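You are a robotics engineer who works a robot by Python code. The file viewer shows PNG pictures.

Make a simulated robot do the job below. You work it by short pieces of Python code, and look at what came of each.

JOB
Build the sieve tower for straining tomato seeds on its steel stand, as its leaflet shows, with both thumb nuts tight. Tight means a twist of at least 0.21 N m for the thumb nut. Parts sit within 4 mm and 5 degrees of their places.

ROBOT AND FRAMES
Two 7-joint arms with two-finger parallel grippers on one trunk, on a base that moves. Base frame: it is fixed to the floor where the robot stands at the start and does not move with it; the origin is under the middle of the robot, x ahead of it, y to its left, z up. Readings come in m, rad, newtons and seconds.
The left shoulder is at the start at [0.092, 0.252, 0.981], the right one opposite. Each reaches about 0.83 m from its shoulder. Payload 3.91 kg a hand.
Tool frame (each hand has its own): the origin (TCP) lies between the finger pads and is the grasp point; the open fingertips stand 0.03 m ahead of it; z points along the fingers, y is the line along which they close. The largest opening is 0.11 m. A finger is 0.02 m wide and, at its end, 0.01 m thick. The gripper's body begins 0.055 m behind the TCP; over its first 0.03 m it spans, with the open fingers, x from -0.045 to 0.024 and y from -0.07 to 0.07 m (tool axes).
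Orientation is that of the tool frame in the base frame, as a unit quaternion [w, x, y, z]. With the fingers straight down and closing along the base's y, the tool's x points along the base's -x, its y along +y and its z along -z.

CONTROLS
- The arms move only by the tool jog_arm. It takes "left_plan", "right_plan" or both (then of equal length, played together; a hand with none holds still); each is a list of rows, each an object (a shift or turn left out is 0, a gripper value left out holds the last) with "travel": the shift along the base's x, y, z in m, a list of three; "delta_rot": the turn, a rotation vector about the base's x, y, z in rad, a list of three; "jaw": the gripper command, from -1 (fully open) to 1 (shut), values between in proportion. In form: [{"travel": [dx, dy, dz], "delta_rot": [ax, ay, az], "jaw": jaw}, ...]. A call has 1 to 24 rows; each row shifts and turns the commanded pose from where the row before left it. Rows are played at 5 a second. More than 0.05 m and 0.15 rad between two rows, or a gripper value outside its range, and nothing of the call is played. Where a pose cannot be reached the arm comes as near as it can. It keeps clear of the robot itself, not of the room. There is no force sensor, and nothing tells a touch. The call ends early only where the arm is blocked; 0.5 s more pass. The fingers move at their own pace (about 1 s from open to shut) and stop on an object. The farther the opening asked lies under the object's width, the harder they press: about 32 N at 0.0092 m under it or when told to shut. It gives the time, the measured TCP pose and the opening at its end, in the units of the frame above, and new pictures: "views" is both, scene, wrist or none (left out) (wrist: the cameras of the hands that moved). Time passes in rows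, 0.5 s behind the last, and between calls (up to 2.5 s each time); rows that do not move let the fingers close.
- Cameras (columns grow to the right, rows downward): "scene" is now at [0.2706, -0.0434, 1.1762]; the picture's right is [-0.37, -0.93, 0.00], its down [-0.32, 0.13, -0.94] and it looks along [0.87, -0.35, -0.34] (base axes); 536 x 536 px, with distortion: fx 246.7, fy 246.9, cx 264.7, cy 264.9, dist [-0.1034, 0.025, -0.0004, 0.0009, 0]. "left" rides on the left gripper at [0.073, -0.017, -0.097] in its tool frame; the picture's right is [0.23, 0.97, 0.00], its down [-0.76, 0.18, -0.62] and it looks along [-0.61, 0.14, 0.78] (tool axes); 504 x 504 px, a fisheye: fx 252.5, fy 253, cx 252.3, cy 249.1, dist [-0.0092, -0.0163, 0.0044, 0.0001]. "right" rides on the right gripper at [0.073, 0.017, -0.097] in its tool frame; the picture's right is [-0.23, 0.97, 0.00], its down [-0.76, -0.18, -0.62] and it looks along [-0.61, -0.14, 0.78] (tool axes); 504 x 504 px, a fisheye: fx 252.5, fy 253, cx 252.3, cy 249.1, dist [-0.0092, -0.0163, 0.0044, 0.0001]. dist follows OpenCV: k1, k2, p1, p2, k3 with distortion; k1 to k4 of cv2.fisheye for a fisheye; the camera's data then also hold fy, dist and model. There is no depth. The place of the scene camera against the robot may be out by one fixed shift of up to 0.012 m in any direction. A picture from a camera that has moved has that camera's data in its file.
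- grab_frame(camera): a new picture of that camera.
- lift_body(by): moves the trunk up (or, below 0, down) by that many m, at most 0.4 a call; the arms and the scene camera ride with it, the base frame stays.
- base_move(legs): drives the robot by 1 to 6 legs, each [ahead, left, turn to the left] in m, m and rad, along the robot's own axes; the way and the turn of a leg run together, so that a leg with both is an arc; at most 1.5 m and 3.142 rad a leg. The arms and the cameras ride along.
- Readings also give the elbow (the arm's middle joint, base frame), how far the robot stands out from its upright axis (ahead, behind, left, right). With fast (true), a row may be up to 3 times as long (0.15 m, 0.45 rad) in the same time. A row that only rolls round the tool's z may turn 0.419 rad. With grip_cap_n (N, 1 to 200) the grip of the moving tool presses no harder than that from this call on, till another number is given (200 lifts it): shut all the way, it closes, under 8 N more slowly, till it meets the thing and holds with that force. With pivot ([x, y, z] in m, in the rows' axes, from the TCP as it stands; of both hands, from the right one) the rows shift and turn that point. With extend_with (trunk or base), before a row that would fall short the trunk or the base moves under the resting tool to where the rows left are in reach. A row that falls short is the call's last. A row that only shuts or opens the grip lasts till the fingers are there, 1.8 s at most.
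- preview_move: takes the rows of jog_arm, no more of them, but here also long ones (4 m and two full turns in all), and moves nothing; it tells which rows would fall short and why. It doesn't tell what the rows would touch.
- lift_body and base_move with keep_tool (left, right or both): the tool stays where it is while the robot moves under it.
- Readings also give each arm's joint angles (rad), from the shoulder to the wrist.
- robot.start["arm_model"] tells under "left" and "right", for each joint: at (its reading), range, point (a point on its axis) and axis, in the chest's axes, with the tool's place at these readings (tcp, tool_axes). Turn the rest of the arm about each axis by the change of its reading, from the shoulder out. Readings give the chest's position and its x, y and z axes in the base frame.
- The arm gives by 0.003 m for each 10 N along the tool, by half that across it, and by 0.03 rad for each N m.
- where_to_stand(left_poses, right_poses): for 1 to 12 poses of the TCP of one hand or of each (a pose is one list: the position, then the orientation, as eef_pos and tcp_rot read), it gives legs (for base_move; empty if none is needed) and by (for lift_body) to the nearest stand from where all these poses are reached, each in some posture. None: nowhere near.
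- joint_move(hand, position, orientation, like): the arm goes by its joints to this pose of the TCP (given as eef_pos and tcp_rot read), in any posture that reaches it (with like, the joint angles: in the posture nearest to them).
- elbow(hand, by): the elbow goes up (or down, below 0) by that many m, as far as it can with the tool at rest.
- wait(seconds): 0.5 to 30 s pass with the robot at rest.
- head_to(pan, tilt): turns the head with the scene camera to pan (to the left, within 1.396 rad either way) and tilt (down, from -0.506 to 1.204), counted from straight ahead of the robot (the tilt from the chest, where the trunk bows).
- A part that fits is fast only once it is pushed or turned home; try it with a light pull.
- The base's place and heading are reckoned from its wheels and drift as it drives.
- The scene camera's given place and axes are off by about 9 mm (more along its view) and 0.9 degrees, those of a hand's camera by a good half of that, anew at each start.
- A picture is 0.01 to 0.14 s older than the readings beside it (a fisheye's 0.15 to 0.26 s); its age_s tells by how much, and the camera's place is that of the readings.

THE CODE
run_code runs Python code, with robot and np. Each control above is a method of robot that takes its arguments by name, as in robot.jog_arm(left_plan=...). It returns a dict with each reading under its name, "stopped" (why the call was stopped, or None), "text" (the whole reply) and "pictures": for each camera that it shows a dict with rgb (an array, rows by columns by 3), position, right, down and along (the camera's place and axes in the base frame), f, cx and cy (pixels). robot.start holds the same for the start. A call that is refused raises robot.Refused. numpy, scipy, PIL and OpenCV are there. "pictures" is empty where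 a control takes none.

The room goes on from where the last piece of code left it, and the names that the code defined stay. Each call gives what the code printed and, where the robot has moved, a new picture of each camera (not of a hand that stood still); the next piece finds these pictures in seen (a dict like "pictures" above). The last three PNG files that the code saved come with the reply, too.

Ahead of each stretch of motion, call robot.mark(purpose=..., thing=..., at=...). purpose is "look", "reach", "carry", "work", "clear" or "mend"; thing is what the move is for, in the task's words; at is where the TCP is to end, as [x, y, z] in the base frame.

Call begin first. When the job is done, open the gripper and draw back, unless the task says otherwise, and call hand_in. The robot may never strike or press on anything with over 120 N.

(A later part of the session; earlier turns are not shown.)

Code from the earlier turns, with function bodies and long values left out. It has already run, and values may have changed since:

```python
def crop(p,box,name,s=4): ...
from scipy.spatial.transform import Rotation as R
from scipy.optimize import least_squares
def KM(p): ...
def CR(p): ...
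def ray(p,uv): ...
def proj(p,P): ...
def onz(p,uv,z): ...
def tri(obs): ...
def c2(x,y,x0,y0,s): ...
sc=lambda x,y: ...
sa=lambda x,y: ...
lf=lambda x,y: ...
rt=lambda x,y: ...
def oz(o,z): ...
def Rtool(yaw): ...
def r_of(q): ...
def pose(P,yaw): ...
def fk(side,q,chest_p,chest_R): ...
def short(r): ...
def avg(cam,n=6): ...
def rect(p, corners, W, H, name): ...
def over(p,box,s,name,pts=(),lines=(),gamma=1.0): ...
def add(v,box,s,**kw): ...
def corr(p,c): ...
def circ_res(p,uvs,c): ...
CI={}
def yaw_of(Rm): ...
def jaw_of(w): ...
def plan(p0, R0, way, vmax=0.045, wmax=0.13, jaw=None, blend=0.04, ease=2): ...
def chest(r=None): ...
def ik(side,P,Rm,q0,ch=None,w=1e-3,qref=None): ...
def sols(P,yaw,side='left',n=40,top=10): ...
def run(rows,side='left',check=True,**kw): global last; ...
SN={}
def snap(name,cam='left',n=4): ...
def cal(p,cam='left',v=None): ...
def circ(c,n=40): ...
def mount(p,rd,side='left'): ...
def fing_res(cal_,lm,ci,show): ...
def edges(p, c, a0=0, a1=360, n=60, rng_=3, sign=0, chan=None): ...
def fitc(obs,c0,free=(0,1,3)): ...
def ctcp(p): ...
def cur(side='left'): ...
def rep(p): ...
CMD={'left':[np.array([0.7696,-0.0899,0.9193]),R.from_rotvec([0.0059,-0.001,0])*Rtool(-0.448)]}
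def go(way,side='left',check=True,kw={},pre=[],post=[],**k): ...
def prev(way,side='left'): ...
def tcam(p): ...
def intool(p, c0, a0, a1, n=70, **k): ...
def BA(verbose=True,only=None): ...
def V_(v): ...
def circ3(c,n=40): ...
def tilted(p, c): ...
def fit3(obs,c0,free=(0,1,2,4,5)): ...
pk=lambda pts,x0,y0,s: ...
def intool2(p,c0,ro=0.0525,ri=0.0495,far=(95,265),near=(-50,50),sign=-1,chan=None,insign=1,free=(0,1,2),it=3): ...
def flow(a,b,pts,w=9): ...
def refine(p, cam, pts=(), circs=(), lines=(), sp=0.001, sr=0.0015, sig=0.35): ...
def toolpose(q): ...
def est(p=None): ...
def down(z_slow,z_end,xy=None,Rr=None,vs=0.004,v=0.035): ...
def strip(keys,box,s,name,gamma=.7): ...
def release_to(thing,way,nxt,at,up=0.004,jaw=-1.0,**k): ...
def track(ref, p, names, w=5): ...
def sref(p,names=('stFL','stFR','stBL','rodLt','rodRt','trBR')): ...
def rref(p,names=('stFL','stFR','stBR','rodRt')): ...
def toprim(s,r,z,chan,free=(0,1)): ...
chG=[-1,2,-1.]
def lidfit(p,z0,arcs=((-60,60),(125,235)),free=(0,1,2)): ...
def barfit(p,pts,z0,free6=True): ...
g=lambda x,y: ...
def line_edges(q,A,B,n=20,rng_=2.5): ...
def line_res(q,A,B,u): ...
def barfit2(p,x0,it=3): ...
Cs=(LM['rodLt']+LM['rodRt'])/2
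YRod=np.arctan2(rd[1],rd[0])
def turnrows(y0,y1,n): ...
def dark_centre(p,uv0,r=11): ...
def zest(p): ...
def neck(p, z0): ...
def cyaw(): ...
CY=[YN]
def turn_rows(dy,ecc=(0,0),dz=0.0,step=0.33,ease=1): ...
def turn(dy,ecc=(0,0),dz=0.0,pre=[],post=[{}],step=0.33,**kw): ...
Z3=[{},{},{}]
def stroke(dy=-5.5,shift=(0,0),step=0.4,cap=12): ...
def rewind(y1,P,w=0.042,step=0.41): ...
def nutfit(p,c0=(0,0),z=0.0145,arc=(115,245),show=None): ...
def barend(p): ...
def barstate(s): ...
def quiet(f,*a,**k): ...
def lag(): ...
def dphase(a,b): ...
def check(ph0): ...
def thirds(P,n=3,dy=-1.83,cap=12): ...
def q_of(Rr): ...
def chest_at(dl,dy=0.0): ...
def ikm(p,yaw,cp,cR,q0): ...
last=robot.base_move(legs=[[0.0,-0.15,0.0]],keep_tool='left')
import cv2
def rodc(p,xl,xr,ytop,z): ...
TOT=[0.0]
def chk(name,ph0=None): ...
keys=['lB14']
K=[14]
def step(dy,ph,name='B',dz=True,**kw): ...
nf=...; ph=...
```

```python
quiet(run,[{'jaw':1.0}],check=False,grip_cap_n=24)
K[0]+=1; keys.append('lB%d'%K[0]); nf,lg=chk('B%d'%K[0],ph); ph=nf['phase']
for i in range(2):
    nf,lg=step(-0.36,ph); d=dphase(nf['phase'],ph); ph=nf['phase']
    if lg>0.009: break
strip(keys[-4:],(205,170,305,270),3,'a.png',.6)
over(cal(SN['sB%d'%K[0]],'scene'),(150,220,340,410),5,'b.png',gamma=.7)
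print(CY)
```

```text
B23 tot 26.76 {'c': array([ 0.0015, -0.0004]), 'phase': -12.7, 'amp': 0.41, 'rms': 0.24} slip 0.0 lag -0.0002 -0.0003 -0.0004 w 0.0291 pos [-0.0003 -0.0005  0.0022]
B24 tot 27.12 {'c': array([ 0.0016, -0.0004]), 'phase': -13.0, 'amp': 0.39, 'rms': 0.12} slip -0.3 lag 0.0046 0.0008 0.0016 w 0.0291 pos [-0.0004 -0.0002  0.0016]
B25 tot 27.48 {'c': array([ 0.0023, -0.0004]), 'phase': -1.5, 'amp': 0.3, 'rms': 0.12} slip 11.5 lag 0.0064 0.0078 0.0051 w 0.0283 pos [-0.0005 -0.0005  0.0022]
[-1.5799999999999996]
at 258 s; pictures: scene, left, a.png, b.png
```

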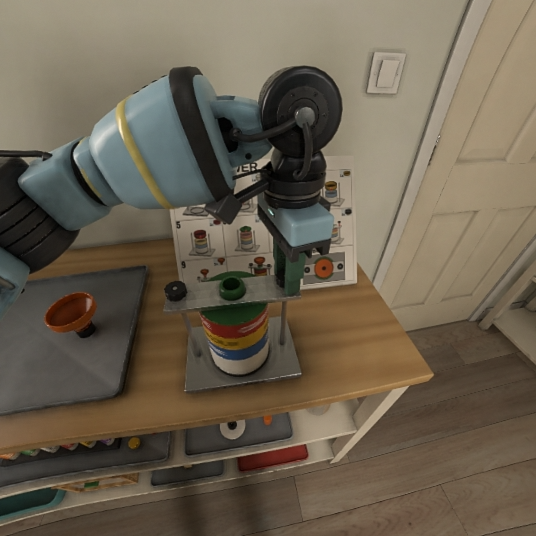

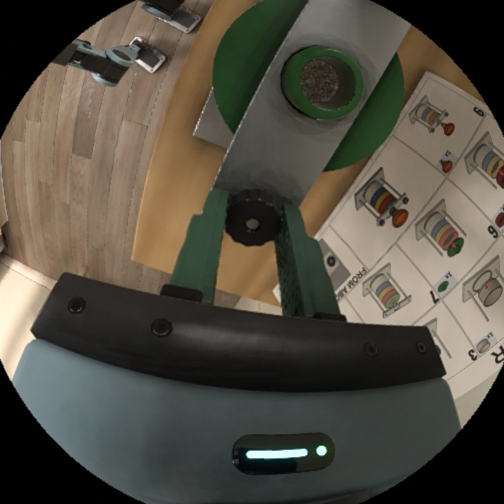

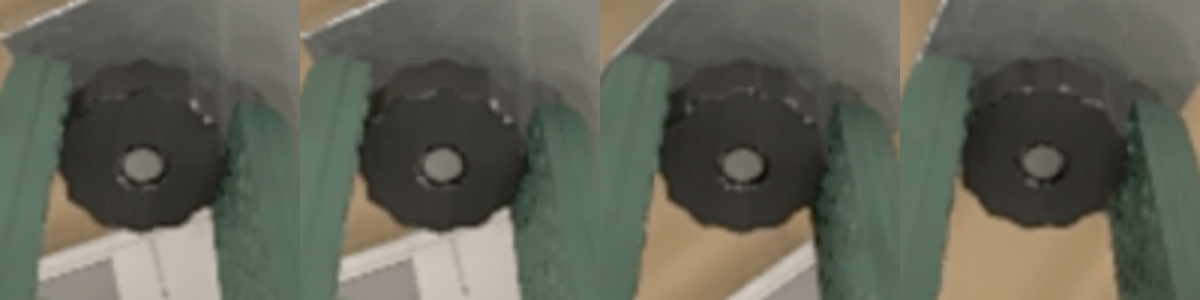

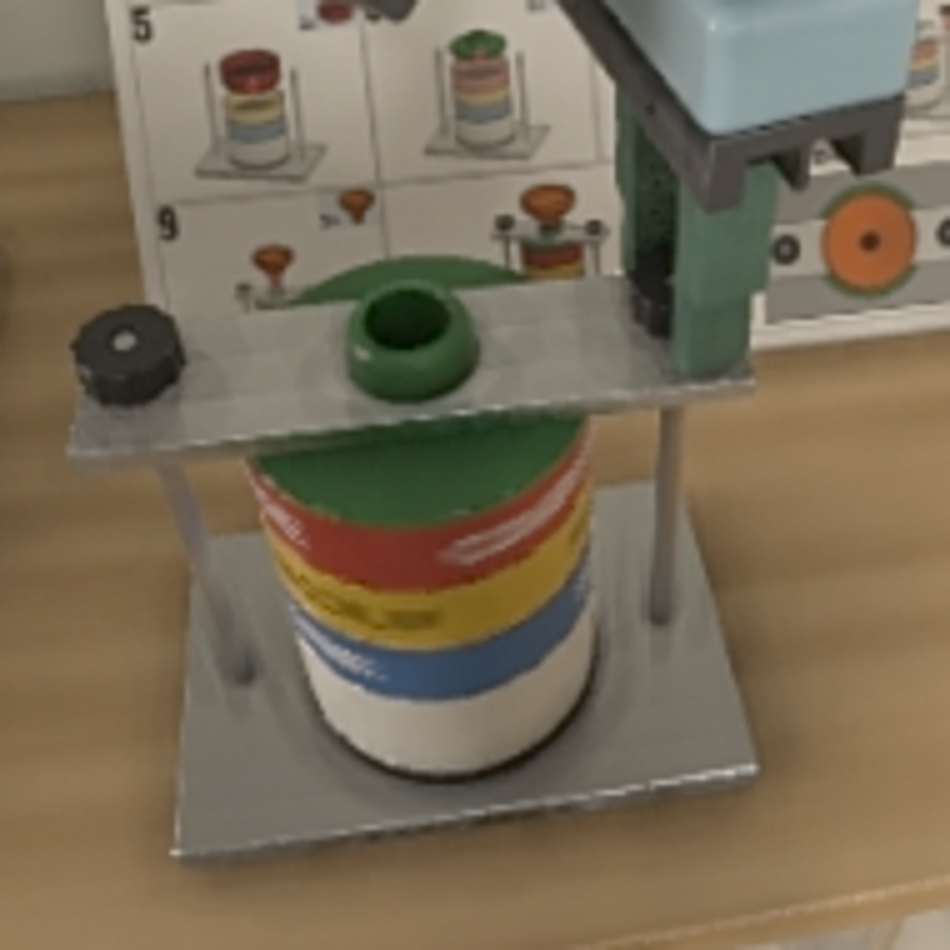

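```python
print(last['left_joint angles'], last['left joints allow a turn about the tool\'s z of'] if 'left joints allow a turn about the tool\'s z of' in last else '')
quiet(run,[{'jaw':1.0}],check=False,grip_cap_n=200)
nf,lg=step(-0.09,ph); ph=nf['phase']; print(last['left_joint angles'])
def dyaw(pa,pb):
    # rotation of the hand about z between two hand pictures, from the still room
    q=tcam(pa); g=lambda p:cv2.cvtColor(p['rgb'].astype(np.uint8),cv2.COLOR_RGB2GRAY); a,b=g(pa),g(pb)
    m=np.zeros_like(a); cv2.circle(m,(252,249),245,255,-1); m[262:]=0; m[175:,150:350]=0
    u=cv2.goodFeaturesToTrack(a,300,0.01,6,mask=m); v,st,er=cv2.calcOpticalFlowPyrLK(a,b,u,None,winSize=(15,15),maxLevel=1)
    u=u[st[:,0]==1,0].astype(float); v=v[st[:,0]==1,0].astype(float); da=ray(q,u); db=ray(q,v); o=q['position']
    # depth guess: table plane, else floor
    def depth(d):
        X=o+d*((0.205-o[2])/np.clip(d[:,2],.15,1))[:,None]; return X
    X=depth(da); Rc=ctcp(pa)[1]; W=ctcp(pa)[0]+Rc.apply(X); n=np.array([np.sin(YRod),-np.cos(YRod)])
    off=((W[:,:2]-Cs[:2])@n<-0.105)|((W[:,:2]-Cs[:2])@np.array([np.cos(YRod),np.sin(YRod)])<-0.27)
    X[off]=(o+da*((1.025-o[2])/np.clip(da[:,2],.4,1))[:,None])[off]
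    tow=np.linalg.norm(W[:,:2]-Cs[:2],axis=1)<0.0
    def f(x): return (proj(q,R.from_rotvec(x[:3]).inv().apply(X-x[3:]))-v).ravel()
    s=least_squares(f,np.zeros(6),loss='cauchy',f_scale=0.15,x_scale=1e-3); return -s.x[2].round(4),s.x.round(4),len(u),round(float(np.median(np.abs(s.fun))),2)
pa=SN[keys[-1]]
robot.mark(purpose='clear',thing='second thumb nut',at=[0.566,-0.738,1.065])
quiet(run,[{'jaw':jaw_of(0.044)}],check=False)
K[0]+=1; keys.append('lB%d'%K[0]); nf,lg=chk('B%d'%K[0],ph); print(last['left_joint angles'])
print(dyaw(pa,SN[keys[-1]]))
strip(keys[-3:],(205,170,305,270),4,'a.png',.6)
```

```text
[2.286, 0.283, -1.368, 1.58, -1.401, 1.812, -2.855] [0.0, -6.109]
B26 tot 27.57 {'c': array([ 0.0012, -0.0004]), 'phase': -7.3, 'amp': 0.36, 'rms': 0.14} slip -5.8 lag 0.0073 0.0094 0.0071 w 0.0285 pos [-0.0002  0.0012  0.0028]
[2.281, 0.286, -1.361, 1.583, -1.405, 1.817, -2.943]
B27 tot 27.57 {'c': array([ 0.0012, -0.0005]), 'phase': -7.7, 'amp': 0.36, 'rms': 0.14} slip -0.4 lag -0.0027 -0.0007 -0.0023 w 0.0435 pos [-0.0003  0.0013  0.0015]
[2.279, 0.286, -1.361, 1.585, -1.407, 1.815, -2.951]
(np.float64(-0.009), array([ 0.    ,  0.0002,  0.009 , -0.    ,  0.0002, -0.    ]), 251, 0.15)
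at 261 s; pictures: scene, left, a.png
```

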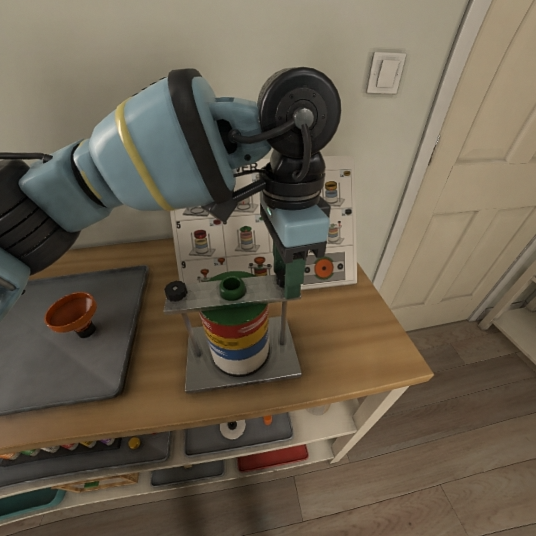

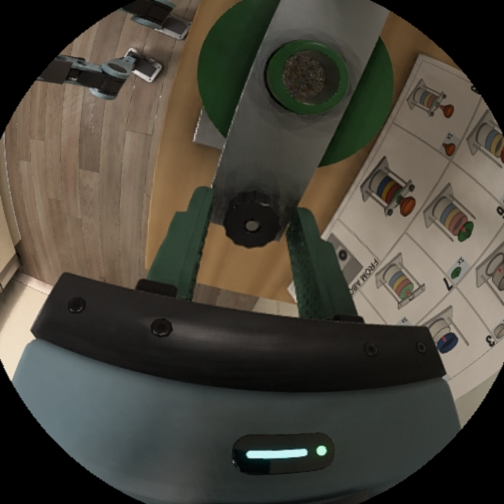

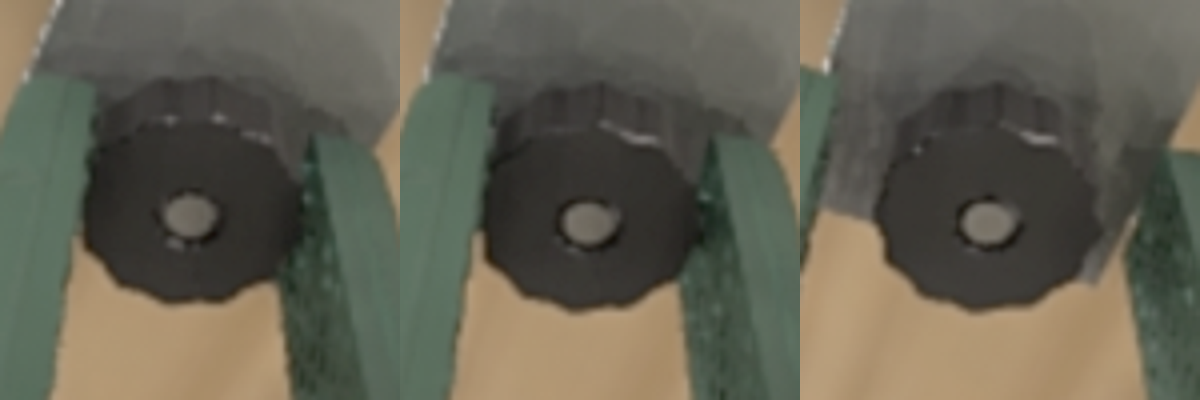

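```python
ph68=nutfit(SN['l68'])['phase']; y68=yaw_of(ctcp(SN['l68'])[1].as_matrix()); yA=y68+np.radians(-1.0-ph68); yA+=np.round((1.7-yA)/(np.pi/6))*np.pi/6; print(ph68,y68,yA)
p0,R0=CMD['left']; y0=CY[0]; TA=np.array([0.5955,-0.5845])
robot.mark(purpose='reach',thing='first thumb nut',at=[0.5955,-0.5845,1.024])
way=[(np.r_[p0[:2],1.066],Rtool(y0+0.2*(yA-y0))),(np.r_[TA,1.066],Rtool(y0+0.85*(yA-y0))),(np.r_[TA,1.0236],Rtool(yA))]
rows=plan(p0,R0,way,vmax=0.022,wmax=0.28,blend=0.015); print(len(rows))
P_=p0+np.cumsum([r['travel'] for r in rows],0); print(P_.round(4))
```

```text
0.3 -0.6871771657560604 1.9081274319595076
15
[[ 0.5657 -0.7384  1.0281]
 [ 0.5657 -0.7384  1.0392]
 [ 0.5658 -0.738   1.0556]
 [ 0.5673 -0.7301  1.0651]
 [ 0.5706 -0.7128  1.066 ]
 [ 0.5742 -0.6946  1.066 ]
 [ 0.5777 -0.6764  1.066 ]
 [ 0.5812 -0.6581  1.066 ]
 [ 0.5848 -0.6399  1.066 ]
 [ 0.5883 -0.6217  1.066 ]
 [ 0.5918 -0.6035  1.066 ]
 [ 0.5947 -0.5886  1.0626]
 [ 0.5955 -0.5845  1.0452]
 [ 0.5955 -0.5845  1.0308]
 [ 0.5955 -0.5845  1.0236]]
at 261 s; pictures: none, as the robot has not moved
```

```python
go(way,kw=dict(fast=True),post=[{},{}],vmax=0.022,wmax=0.28,blend=0.015,jaw=jaw_of(0.048)); CY[0]=yA
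TOT[0]=25.3; K[0]=0; keys=['lA0']
nf,lg=chk('A0'); est(SN['lA0'])
over(tcam(SN['lA0']),(190,160,320,280),7,'a.png',pts=[np.array([0,0,0.0145])],lines=[circ([0,0,0.0145,0.0145],24)],gamma=.6)
```

```text
t 264.3 p [ 0.5947 -0.5823  1.0238] yaw 1.905 tilt [0.0028 0.0005] w 0.0474 q [2.637, 0.754, -1.763, 1.986, -1.161, 1.581, 0.487] chest [0.1692, -0.5487, 1.0846]
A0 tot 25.30 {'c': array([0.0015, 0.0001]), 'phase': -0.5, 'amp': 0.34, 'rms': 0.1} slip None lag -0.0035 -0.0039 -0.0032 w 0.0474 pos [-0.0008  0.0022  0.0002]
est [ 0.5949 -0.5834  1.0241] est-cmd [-0.0006  0.0011  0.0005]
at 264 s; pictures: scene, left, a.png
```

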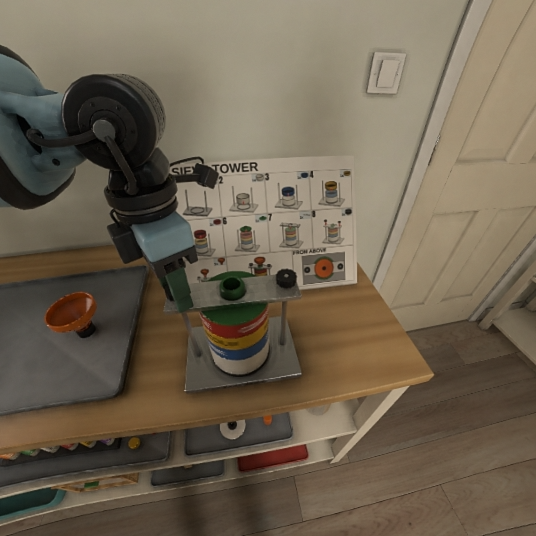

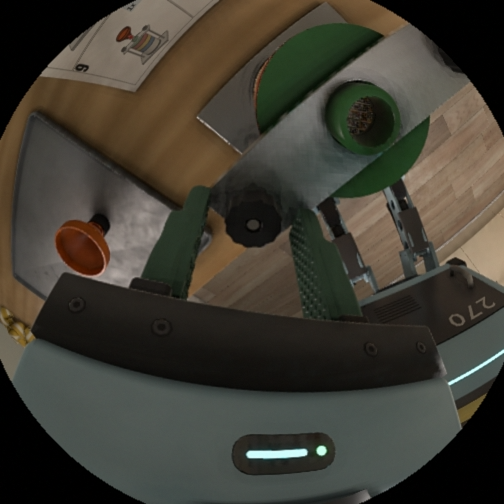

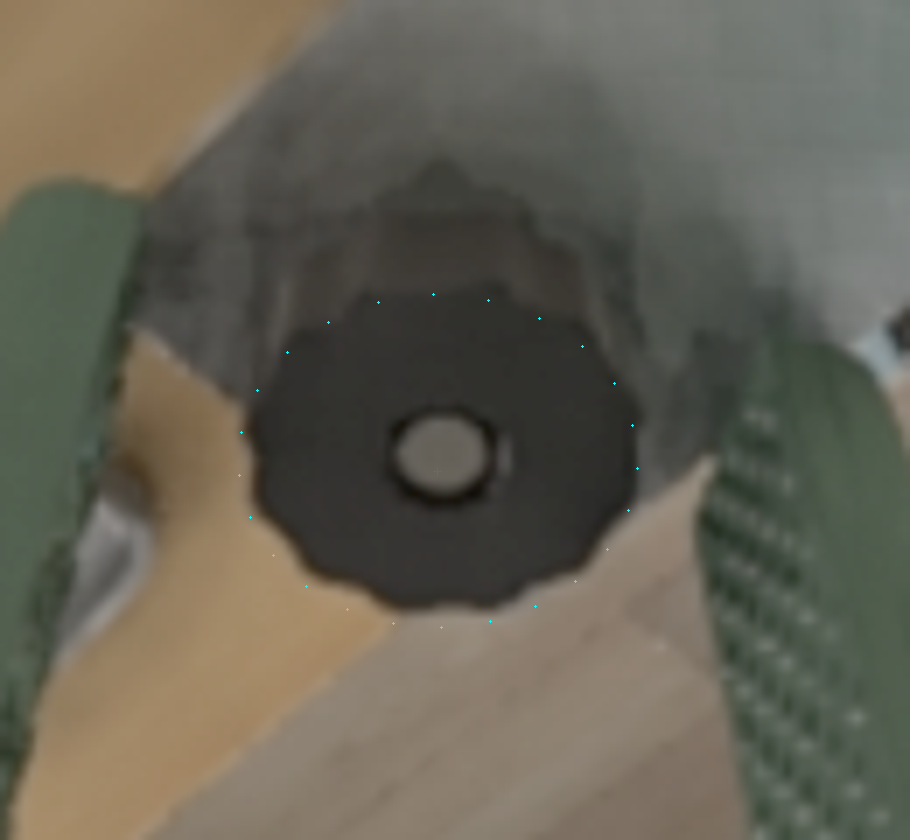

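```python
robot.mark(purpose='work',thing='first thumb nut',at=[0.5958,-0.5852,1.0235])
d=Rtool(yA).apply([0.0007,0.0002,0]); d[2]=0
quiet(run,[{'travel':d.tolist()},{'jaw':1.0}],check=False,grip_cap_n=200); CMD['left'][0]=CMD['left'][0]+d
K[0]+=1; keys.append('lA1'); nf,lg=chk('A1'); ph=nf['phase']
for i in range(8):
    nf,lg=step(-0.42 if i<3 else -0.3,ph,name='A'); d=dphase(nf['phase'],ph); ph=nf['phase']
    if abs(d)>4 or lg>0.009: break
strip(keys[-4:],(205,170,305,270),3,'a.png',.6)
over(cal(SN['sA%d'%K[0]],'scene'),(150,220,340,410),5,'b.png',gamma=.7)
```

```text
A1 tot 25.30 {'c': array([ 0.0012, -0.0006]), 'phase': -1.2, 'amp': 0.31, 'rms': 0.11} slip None lag -0.0063 -0.0034 -0.0048 w 0.0281 pos [-0.0005  0.0006  0.0005]
A2 tot 25.72 {'c': array([ 0.0011, -0.0006]), 'phase': -1.9, 'amp': 0.35, 'rms': 0.26} slip -0.7 lag -0.0036 -0.0012 -0.0001 w 0.028 pos [-0.0005  0.0006  0.0005]
A3 tot 26.14 {'c': array([ 0.0011, -0.0005]), 'phase': 0.1, 'amp': 0.24, 'rms': 0.57} slip 2.0 lag -0.0031 -0.0003 -0.0011 w 0.028 pos [-0.0005  0.0006  0.0006]
A4 tot 26.56 {'c': array([ 0.0012, -0.0004]), 'phase': -0.9, 'amp': 0.27, 'rms': 0.8} slip -1.0 lag 0.0055 0.0048 0.0029 w 0.028 pos [-0.0004  0.0006  0.0006]
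A5 tot 26.86 {'c': array([ 0.0013, -0.0004]), 'phase': -1.9, 'amp': 0.31, 'rms': 0.15} slip -1.0 lag 0.0016 0.0014 0.0020 w 0.0281 pos [-0.0004  0.0006  0.0006]
A6 tot 27.16 {'c': array([ 0.0013, -0.0004]), 'phase': -1.5, 'amp': 0.33, 'rms': 0.12} slip 0.4 lag 0.0059 0.0037 0.0039 w 0.0281 pos [-0.0003  0.0006  0.0007]
A7 tot 27.46 {'c': array([ 0.0014, -0.0004]), 'phase': -2.4, 'amp': 0.31, 'rms': 0.11} slip -0.9 lag 0.0051 0.0062 0.0048 w 0.0281 pos [-0.0004  0.0005  0.0007]
A8 tot 27.76 {'c': array([ 0.0014, -0.0004]), 'phase': -3.6, 'amp': 0.35, 'rms': 0.18} slip -1.2 lag 0.0052 0.0041 0.0061 w 0.0281 pos [-0.0003  0.0005  0.0008]
A9 tot 28.06 {'c': array([ 0.0016, -0.0005]), 'phase': -4.5, 'amp': 0.41, 'rms': 0.14} slip -0.9 lag 0.0087 0.0091 0.0089 w 0.0281 pos [-0.0002  0.0003  0.0008]
at 277 s; pictures: scene, left, a.png, b.png
```

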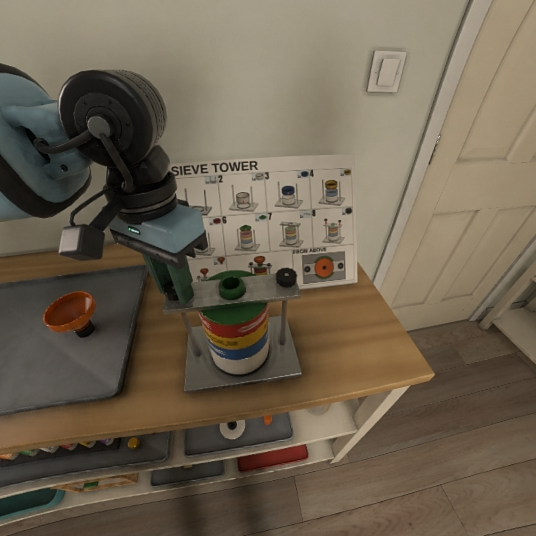

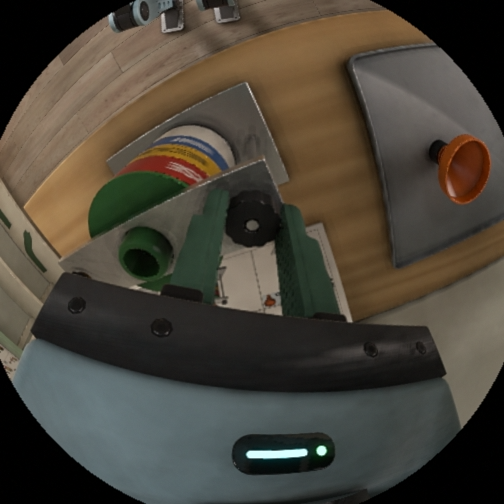

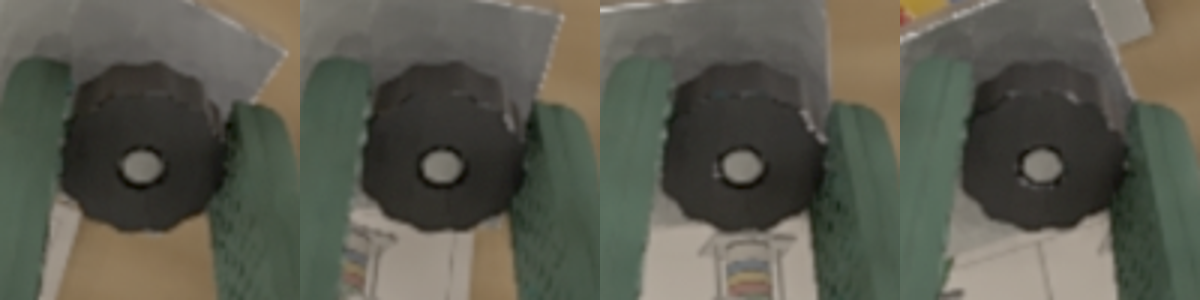

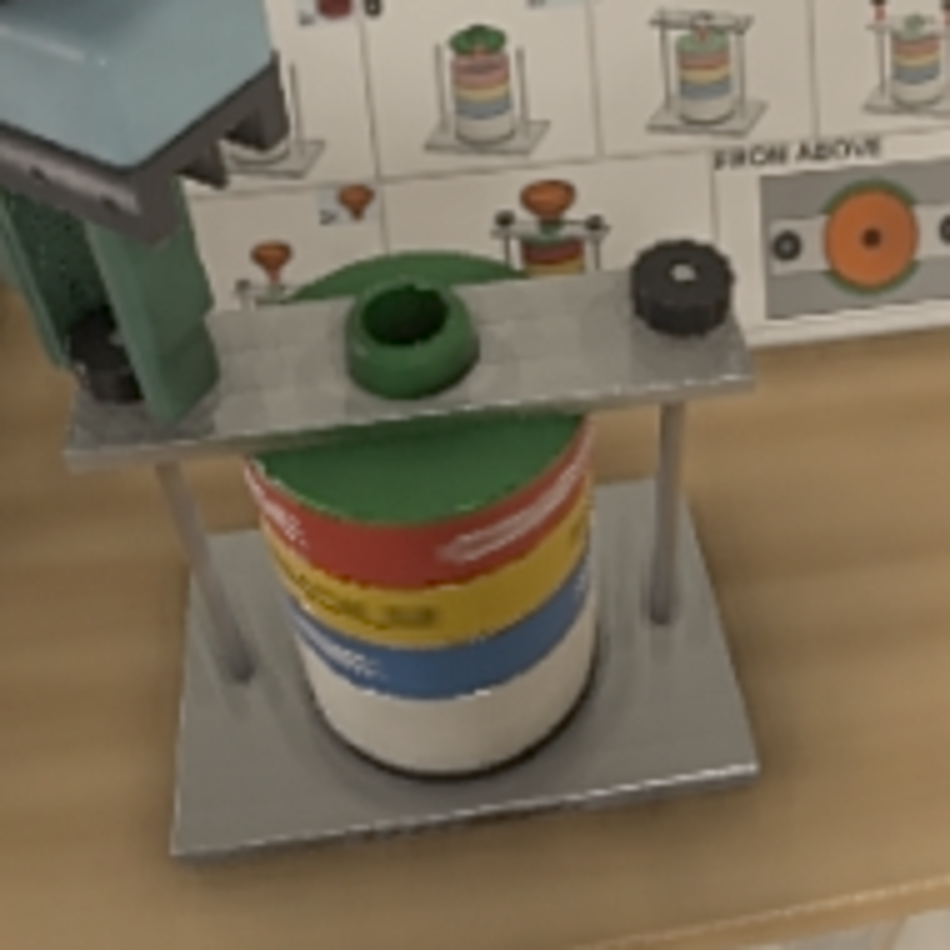

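```python
pa=SN[keys[-1]]
robot.mark(purpose='clear',thing='first thumb nut',at=[0.5958,-0.5852,1.066])
quiet(run,[{'jaw':jaw_of(0.046)}],check=False)
K[0]+=1; keys.append('lA%d'%K[0]); nf,lg=chk('A%d'%K[0],ph); print(pa['rd']['left_joint angles'],last['left_joint angles'])
print(dyaw(pa,SN[keys[-1]]))
phB=nutfit(SN['lB27'])['phase']; yB0=yaw_of(ctcp(SN['lB27'])[1].as_matrix()); yB=yB0+np.radians(0.0-phB); yB+=np.round((1.0-yB)/(np.pi/6))*np.pi/6; print(phB,yB0,yB)
p0,R0=CMD['left']; y0=CY[0]; TB=np.array([0.5656,-0.7380])
robot.mark(purpose='reach',thing='second thumb nut',at=[0.5656,-0.738,1.024])
way=[(np.r_[p0[:2],1.066],Rtool(y0+0.2*(yB-y0))),(np.r_[TB,1.066],Rtool(y0+0.85*(yB-y0))),(np.r_[TB,1.0232],Rtool(yB))]
go(way,kw=dict(fast=True),post=[{},{}],vmax=0.022,wmax=0.28,blend=0.015); CY[0]=yB
TOT[0]=26.68; K[0]=30; keys=['lB30']
nf,lg=chk('B30'); est(SN['lB30'])
over(tcam(SN['lB30']),(190,160,320,280),7,'a.png',pts=[np.array([0,0,0.0145])],lines=[circ([0,0,0.0145,0.0145],24)],gamma=.6)
```

```text
A10 tot 28.06 {'c': array([ 0.0018, -0.0001]), 'phase': -4.7, 'amp': 0.4, 'rms': 0.15} slip -0.2 lag 0.0006 -0.0023 0.0015 w 0.0463 pos [-0.0009  0.0005  0.0012]
[2.417, 0.761, -1.482, 1.984, -1.255, 1.747, -2.197] [2.417, 0.761, -1.48, 1.984, -1.255, 1.749, -2.204]
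(np.float64(-0.0126), array([ 0.0003,  0.0001,  0.0126,  0.0011, -0.0004, -0.0009]), 173, 0.38)
-7.7 -1.6707300980130992 1.0816541323819586
t 281.0 p [ 0.566  -0.7374  1.0245] yaw 1.078 tilt [ 0.001  -0.0017] w 0.0463 q [2.567, 0.29, -1.735, 1.58, -1.143, 1.543, -0.288] chest [0.169, -0.5484, 1.0842]
B30 tot 26.68 {'c': array([ 0.0023, -0.0003]), 'phase': -0.4, 'amp': 0.3, 'rms': 0.12} slip None lag -0.0039 -0.0028 -0.0028 w 0.0463 pos [0.0004 0.0006 0.0013]
est [ 0.5659 -0.7372  1.0244] est-cmd [0.0003 0.0008 0.0012]
at 281 s; pictures: scene, left, a.png
```

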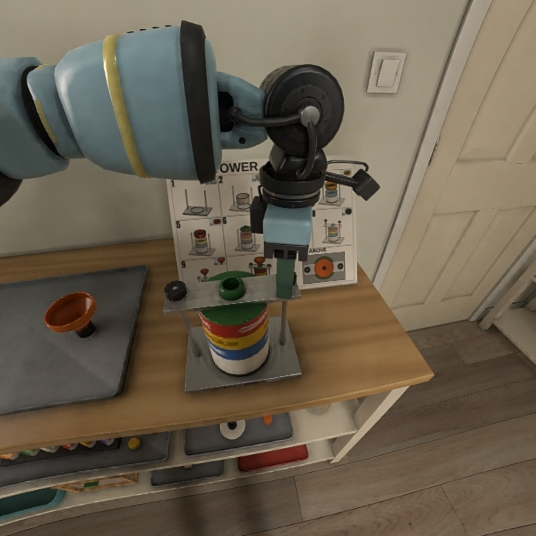

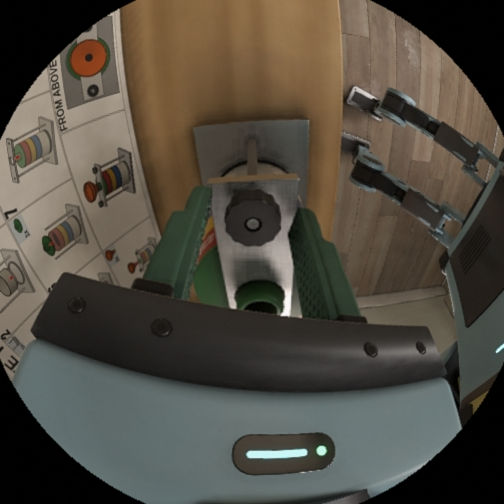

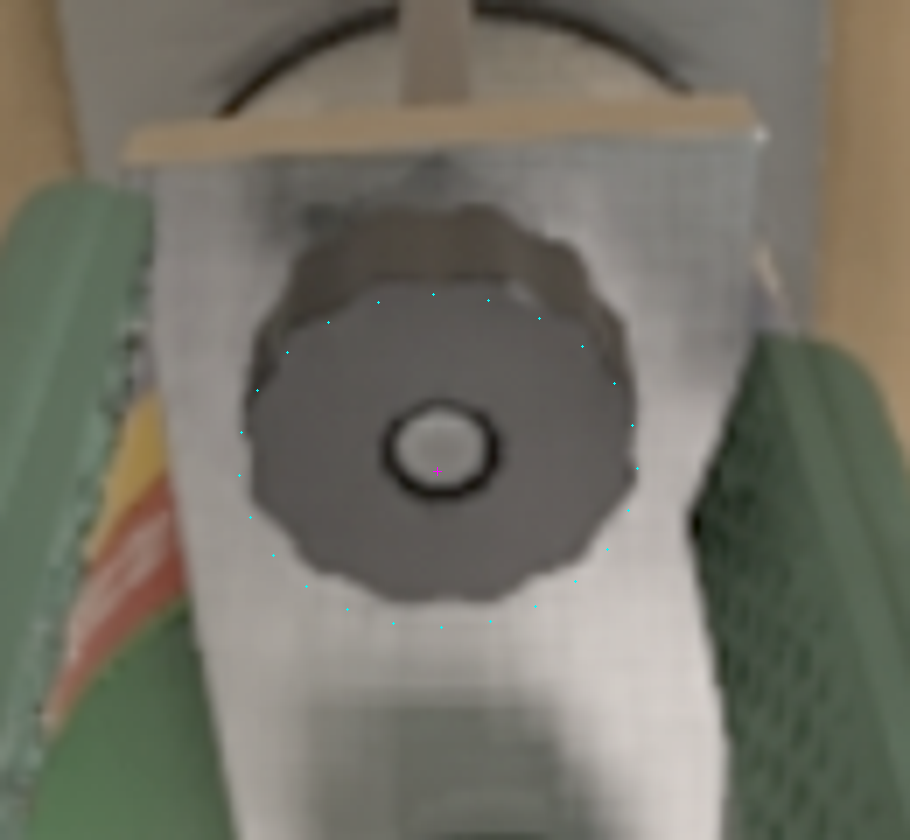

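```python
robot.mark(purpose='work',thing='second thumb nut',at=[0.565,-0.739,1.0232])
d=Rtool(yB).apply([0.0012,0.0001,0]); d[2]=0
quiet(run,[{'travel':d.tolist()},{'jaw':1.0}],check=False,grip_cap_n=200); CMD['left'][0]=CMD['left'][0]+d
K[0]+=1; keys.append('lB31'); nf,lg=chk('B31'); ph=nf['phase']
for i in range(4):
    nf,lg=step(-0.42 if i<2 else -0.3,ph); d=dphase(nf['phase'],ph); ph=nf['phase']
    if abs(d)>4.5 or lg>0.0095: break
strip(keys[-4:],(205,170,305,270),3,'a.png',.6)
over(cal(SN['sB%d'%K[0]],'scene'),(150,220,340,410),5,'b.png',gamma=.7)
```

```text
B31 tot 26.68 {'c': array([ 0.001 , -0.0004]), 'phase': -0.1, 'amp': 0.36, 'rms': 0.14} slip None lag -0.0039 -0.0029 -0.0026 w 0.0281 pos [0.0012 0.0003 0.0008]
B32 tot 27.10 {'c': array([ 0.0013, -0.0006]), 'phase': 6.3, 'amp': 0.34, 'rms': 0.18} slip 6.4 lag -0.0017 -0.0005 0.0005 w 0.0284 pos [0.0008 0.0008 0.0023]
at 284 s; pictures: scene, left, a.png, b.png
```

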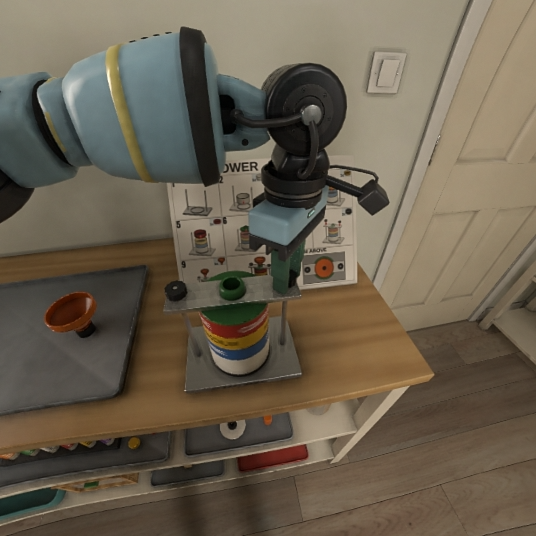

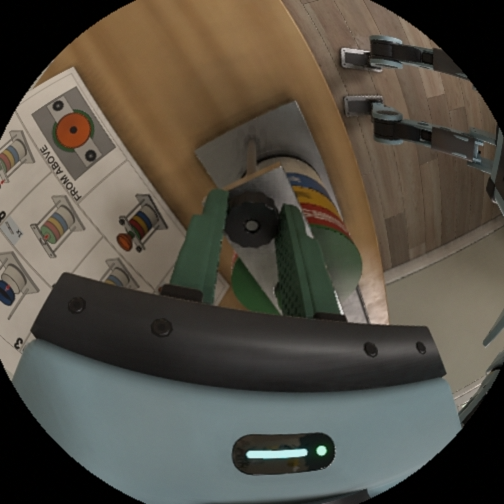

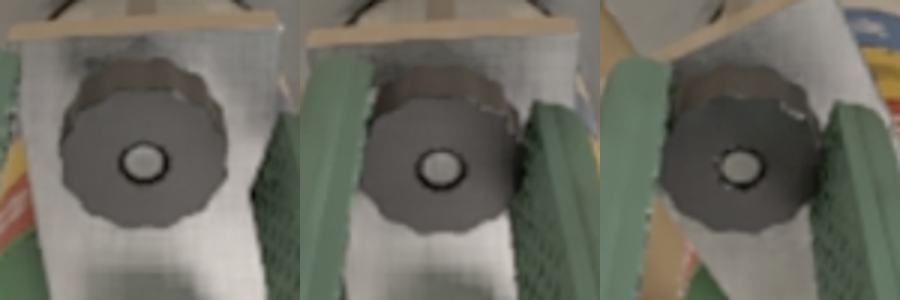

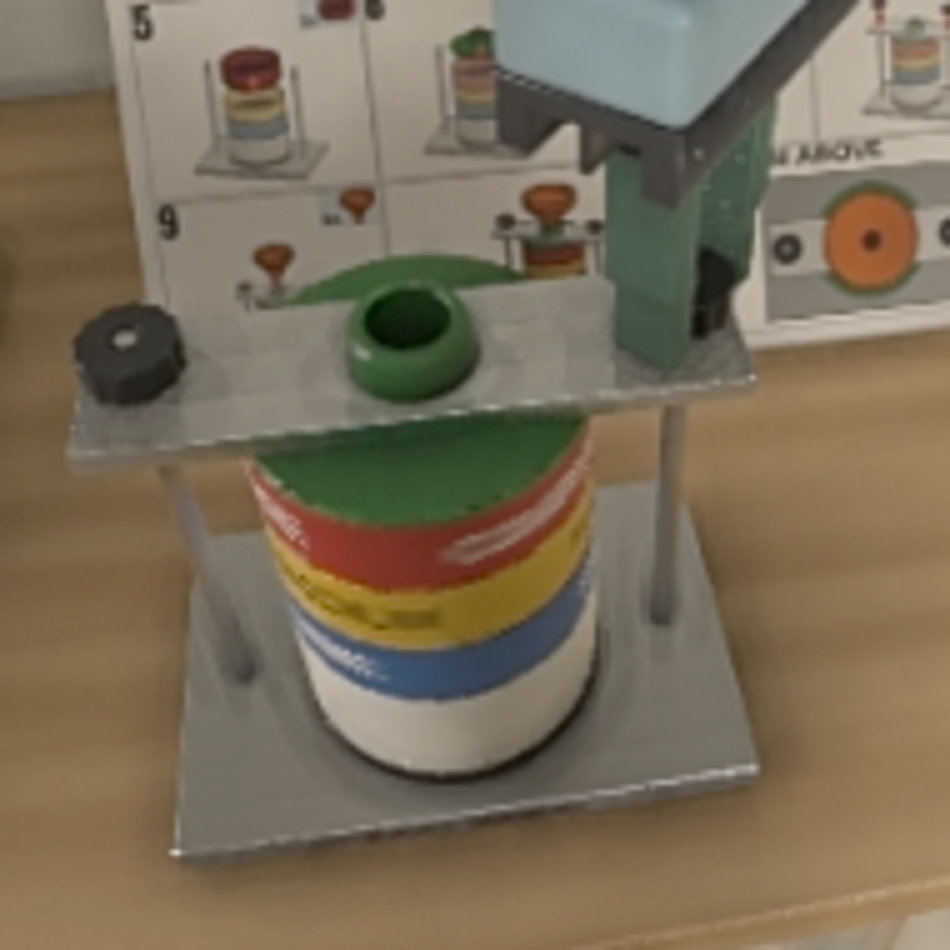

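```python
robot.mark(purpose='reach',thing='first thumb nut',at=[0.5958,-0.5852,1.023])
phA=nutfit(SN['lA10'])['phase']; yA0=yaw_of(ctcp(SN['lA10'])[1].as_matrix()); yA=yA0+np.radians(0.0-phA); yA+=np.round((0.85-yA)/(np.pi/6))*np.pi/6; print(phA,yA0,yA)
p0,R0=CMD['left']; y0=CY[0]; TA=np.array([0.5955,-0.5853])
way=[(np.r_[p0[:2],1.066],Rtool(y0+0.2*(yA-y0))),(np.r_[TA,1.066],Rtool(y0+0.85*(yA-y0))),(np.r_[TA,1.0232],Rtool(yA))]
go(way,pre=[{'jaw':jaw_of(0.046)}],post=[{},{}],vmax=0.024,blend=0.015); CY[0]=yA
TOT[0]=28.0; K[0]=20; keys=['lA20']
nf,lg=chk('A20'); est(SN['lA20'])
over(tcam(SN['lA20']),(190,160,320,280),7,'a.png',pts=[np.array([0,0,0.0145])],lines=[circ([0,0,0.0145,0.0145],24)],gamma=.6)
```

```text
-4.7 -0.8542153624410445 0.7986114391975856
t 288.1 p [ 0.594  -0.5844  1.0255] yaw 0.795 tilt [ 0.0045 -0.0003] w 0.0465 q [2.581, 0.759, -1.693, 1.983, -1.183, 1.623, -0.607] chest [0.17, -0.5476, 1.0869]
A20 tot 28.00 {'c': array([ 0.0032, -0.0013]), 'phase': 0.8, 'amp': 0.27, 'rms': 0.67} slip None lag -0.0038 -0.0045 -0.0040 w 0.0465 pos [-0.0015  0.0009  0.0023]
est [ 0.5944 -0.5842  1.0261] est-cmd [-0.0011  0.0011  0.0029]
at 288 s; pictures: scene, left, a.png
```

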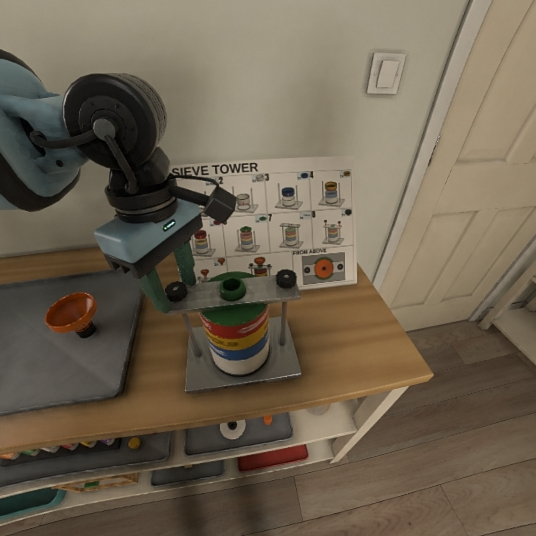

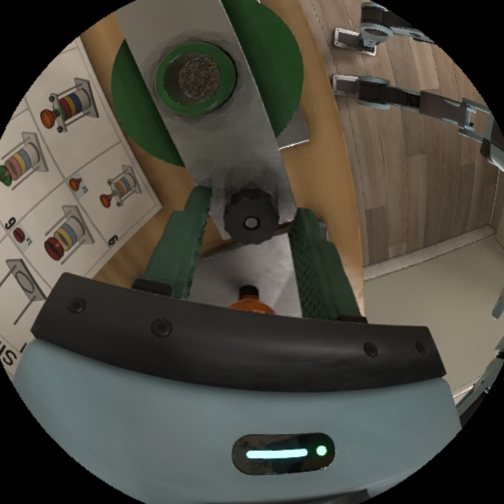

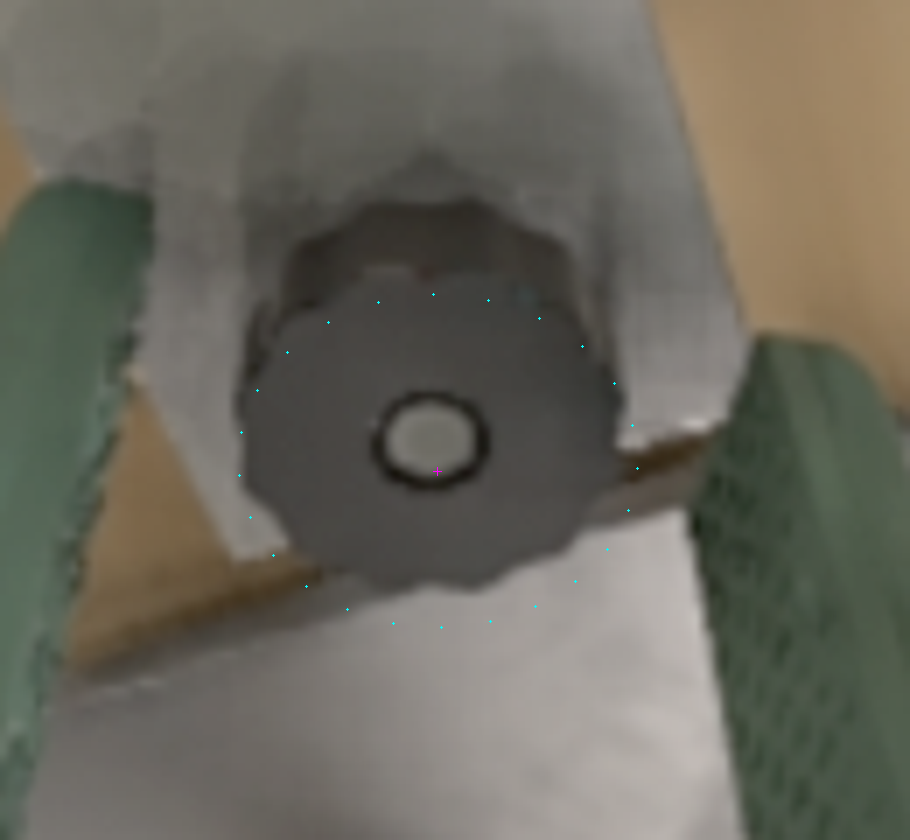

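```python
robot.mark(purpose='work',thing='first thumb nut',at=[0.5955,-0.5865,1.023])
d=Rtool(yA).apply([0.0009,-0.0006,0]); d[2]=-0.001
quiet(run,[{'travel':d.tolist()},{'jaw':1.0}],check=False,grip_cap_n=200); CMD['left'][0]=CMD['left'][0]+d
K[0]+=1; keys.append('lA21'); nf,lg=chk('A21'); ph=nf['phase']
for i in range(5):
    nf,lg=step(-0.28,ph,name='A'); d=dphase(nf['phase'],ph); ph=nf['phase']
    if abs(d)>5 or lg>0.012: break
strip(keys[-4:],(205,170,305,270),3,'a.png',.6)
over(cal(SN['sA%d'%K[0]],'scene'),(150,220,340,410),5,'b.png',gamma=.7)
```

```text
A21 tot 28.00 {'c': array([ 0.0004, -0.0005]), 'phase': 0.8, 'amp': 0.36, 'rms': 0.46} slip None lag -0.0038 -0.0035 -0.0029 w 0.0282 pos [-0.002   0.0009  0.0027]
A22 tot 28.28 {'c': array([-0.0004,  0.0015]), 'phase': -0.9, 'amp': 0.06, 'rms': 1.01} slip -1.7 lag 0.0116 0.0125 0.0115 w 0.0285 pos [-0.0017  0.0013  0.0028]
A23 tot 28.56 {'c': array([ 0.0006, -0.0005]), 'phase': 7.7, 'amp': 0.4, 'rms': 0.15} slip 8.6 lag -0.0001 0.0004 -0.0004 w 0.0288 pos [-0.0022  0.0013  0.0028]
at 292 s; pictures: scene, left, a.png, b.png
```

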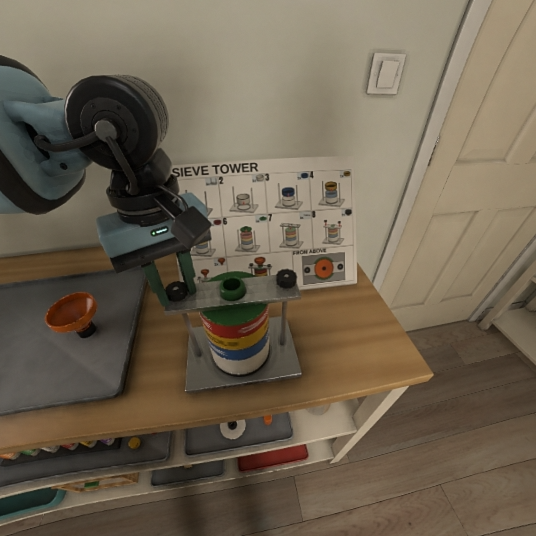

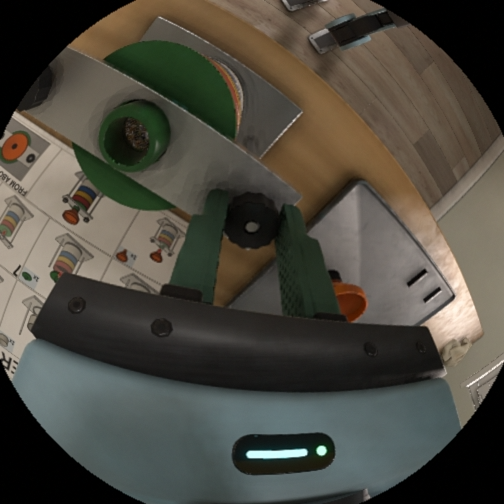

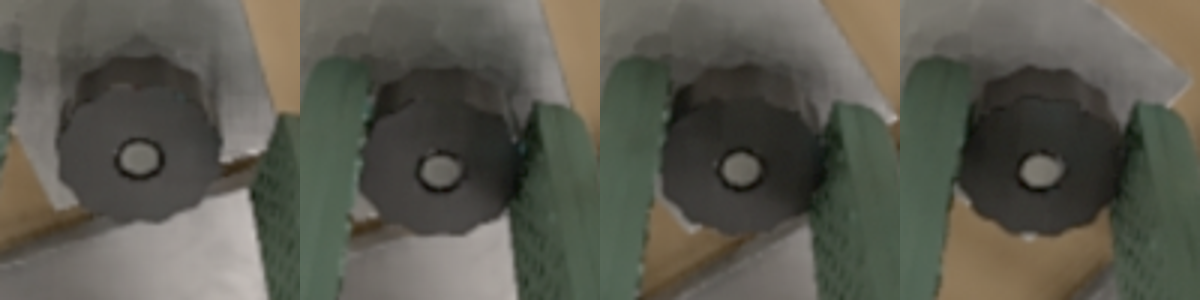

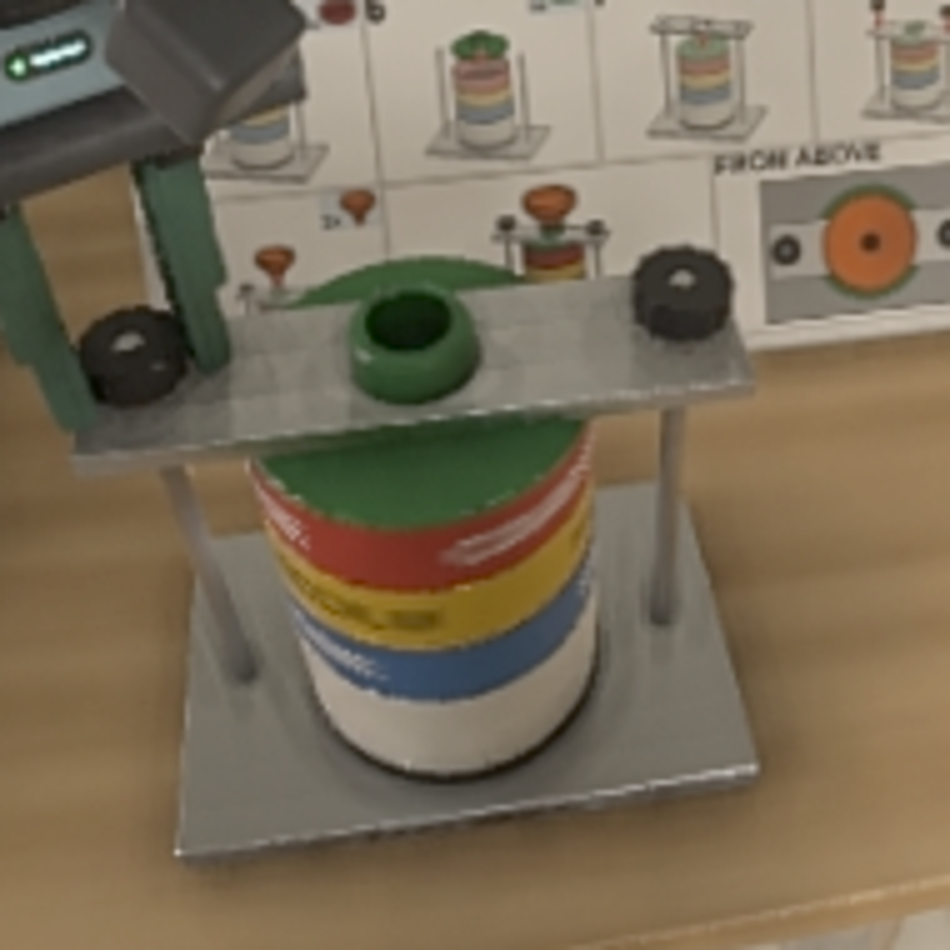

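```python
res=[]
for k in ('lB12','lB25','lB26','lB22','lB21','lA0','lA2','lA3','lA4','lA20','lA21','lA22','lA23','lB4','l_post'):
    p=SN[k]; q=cal(p); c=np.array([0.581,-0.660,1.0055,0.0124])
    # use the mean of the pose readings
    rd=p['rd']; pe=(np.array(rd['left_eef_pos'])+fk('left',rd['left_joint angles'],*chest(rd))[0]+ctcp(p)[0])/3; q['position']=q['position']+(pe-ctcp(p)[0])
    for it in range(2):
        e=edges(q,c,0,360,60,rng_=4,sign=1,chan=chG); c,rms=fitc([(q,e)],c,free=(0,1))
    print(k,'yaw %.2f'%yaw_of(ctcp(p)[1].as_matrix()),c[:2].round(4),rms,len(e),pe.round(4)); res.append((q,e,c,rms))
good=[r for r in res if r[3]<0.6]
print(fitc([(r[0],r[1]) for r in good],[0.581,-0.660,1.0055,0.0124],free=(0,1,2,3)), np.mean([r[2][:2] for r in good],0))
q=cal(SN['lA10']); over(q,(410,115,504,225),9,'a.png',lines=[circ(CI['fun'])],gamma=.8)
q=cal(SN['sB26'],'scene'); over(q,(35,280,115,350),12,'b.png',lines=[circ(CI['fun'])],gamma=.8)
```

```text
lB12 yaw -1.60 [ 0.5799 -0.6603] 0.41 60 [ 0.5655 -0.7385  1.0245]
lB25 yaw -1.57 [ 0.5791 -0.6611] 0.44 60 [ 0.5649 -0.7388  1.025 ]
lB26 yaw -1.66 [ 0.5797 -0.6608] 0.36 60 [ 0.5656 -0.7373  1.0247]
lB22 yaw -0.86 [ 0.5804 -0.6613] 0.52 60 [ 0.5659 -0.7386  1.025 ]
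lB21 yaw -0.56 [ 0.58   -0.6613] 0.37 60 [ 0.566  -0.7385  1.0241]
lA0 yaw 1.90 [ 0.5799 -0.6607] 0.47 60 [ 0.5949 -0.5834  1.0241]
lA2 yaw 1.49 [ 0.5803 -0.6609] 0.37 60 [ 0.5954 -0.5845  1.0245]
lA3 yaw 1.07 [ 0.58   -0.6612] 0.25 60 [ 0.5952 -0.5849  1.0239]
lA4 yaw 0.65 [ 0.5793 -0.6604] 0.34 60 [ 0.5949 -0.5845  1.0234]
lA20 yaw 0.79 [ 0.5791 -0.6604] 0.33 60 [ 0.5944 -0.5842  1.0261]
lA21 yaw 0.80 [ 0.5797 -0.6606] 0.48 60 [ 0.5942 -0.5854  1.0251]
lA22 yaw 0.53 [ 0.5798 -0.6606] 0.47 60 [ 0.5947 -0.585   1.0251]
lA23 yaw 0.24 [ 0.5796 -0.6599] 0.5 60 [ 0.5943 -0.5844  1.0249]
lB4 yaw -2.39 [ 0.58   -0.6607] 0.56 60 [ 0.5652 -0.7381  1.0343]
l_post yaw -0.20 [ 0.5809 -0.66  ] 0.27 60 [ 0.5972 -0.5813  1.0702]
(array([ 0.5799, -0.6607,  1.005 ,  0.0126]), 0.84) [ 0.5798 -0.6607]
at 292 s; pictures: a.png, b.png
```

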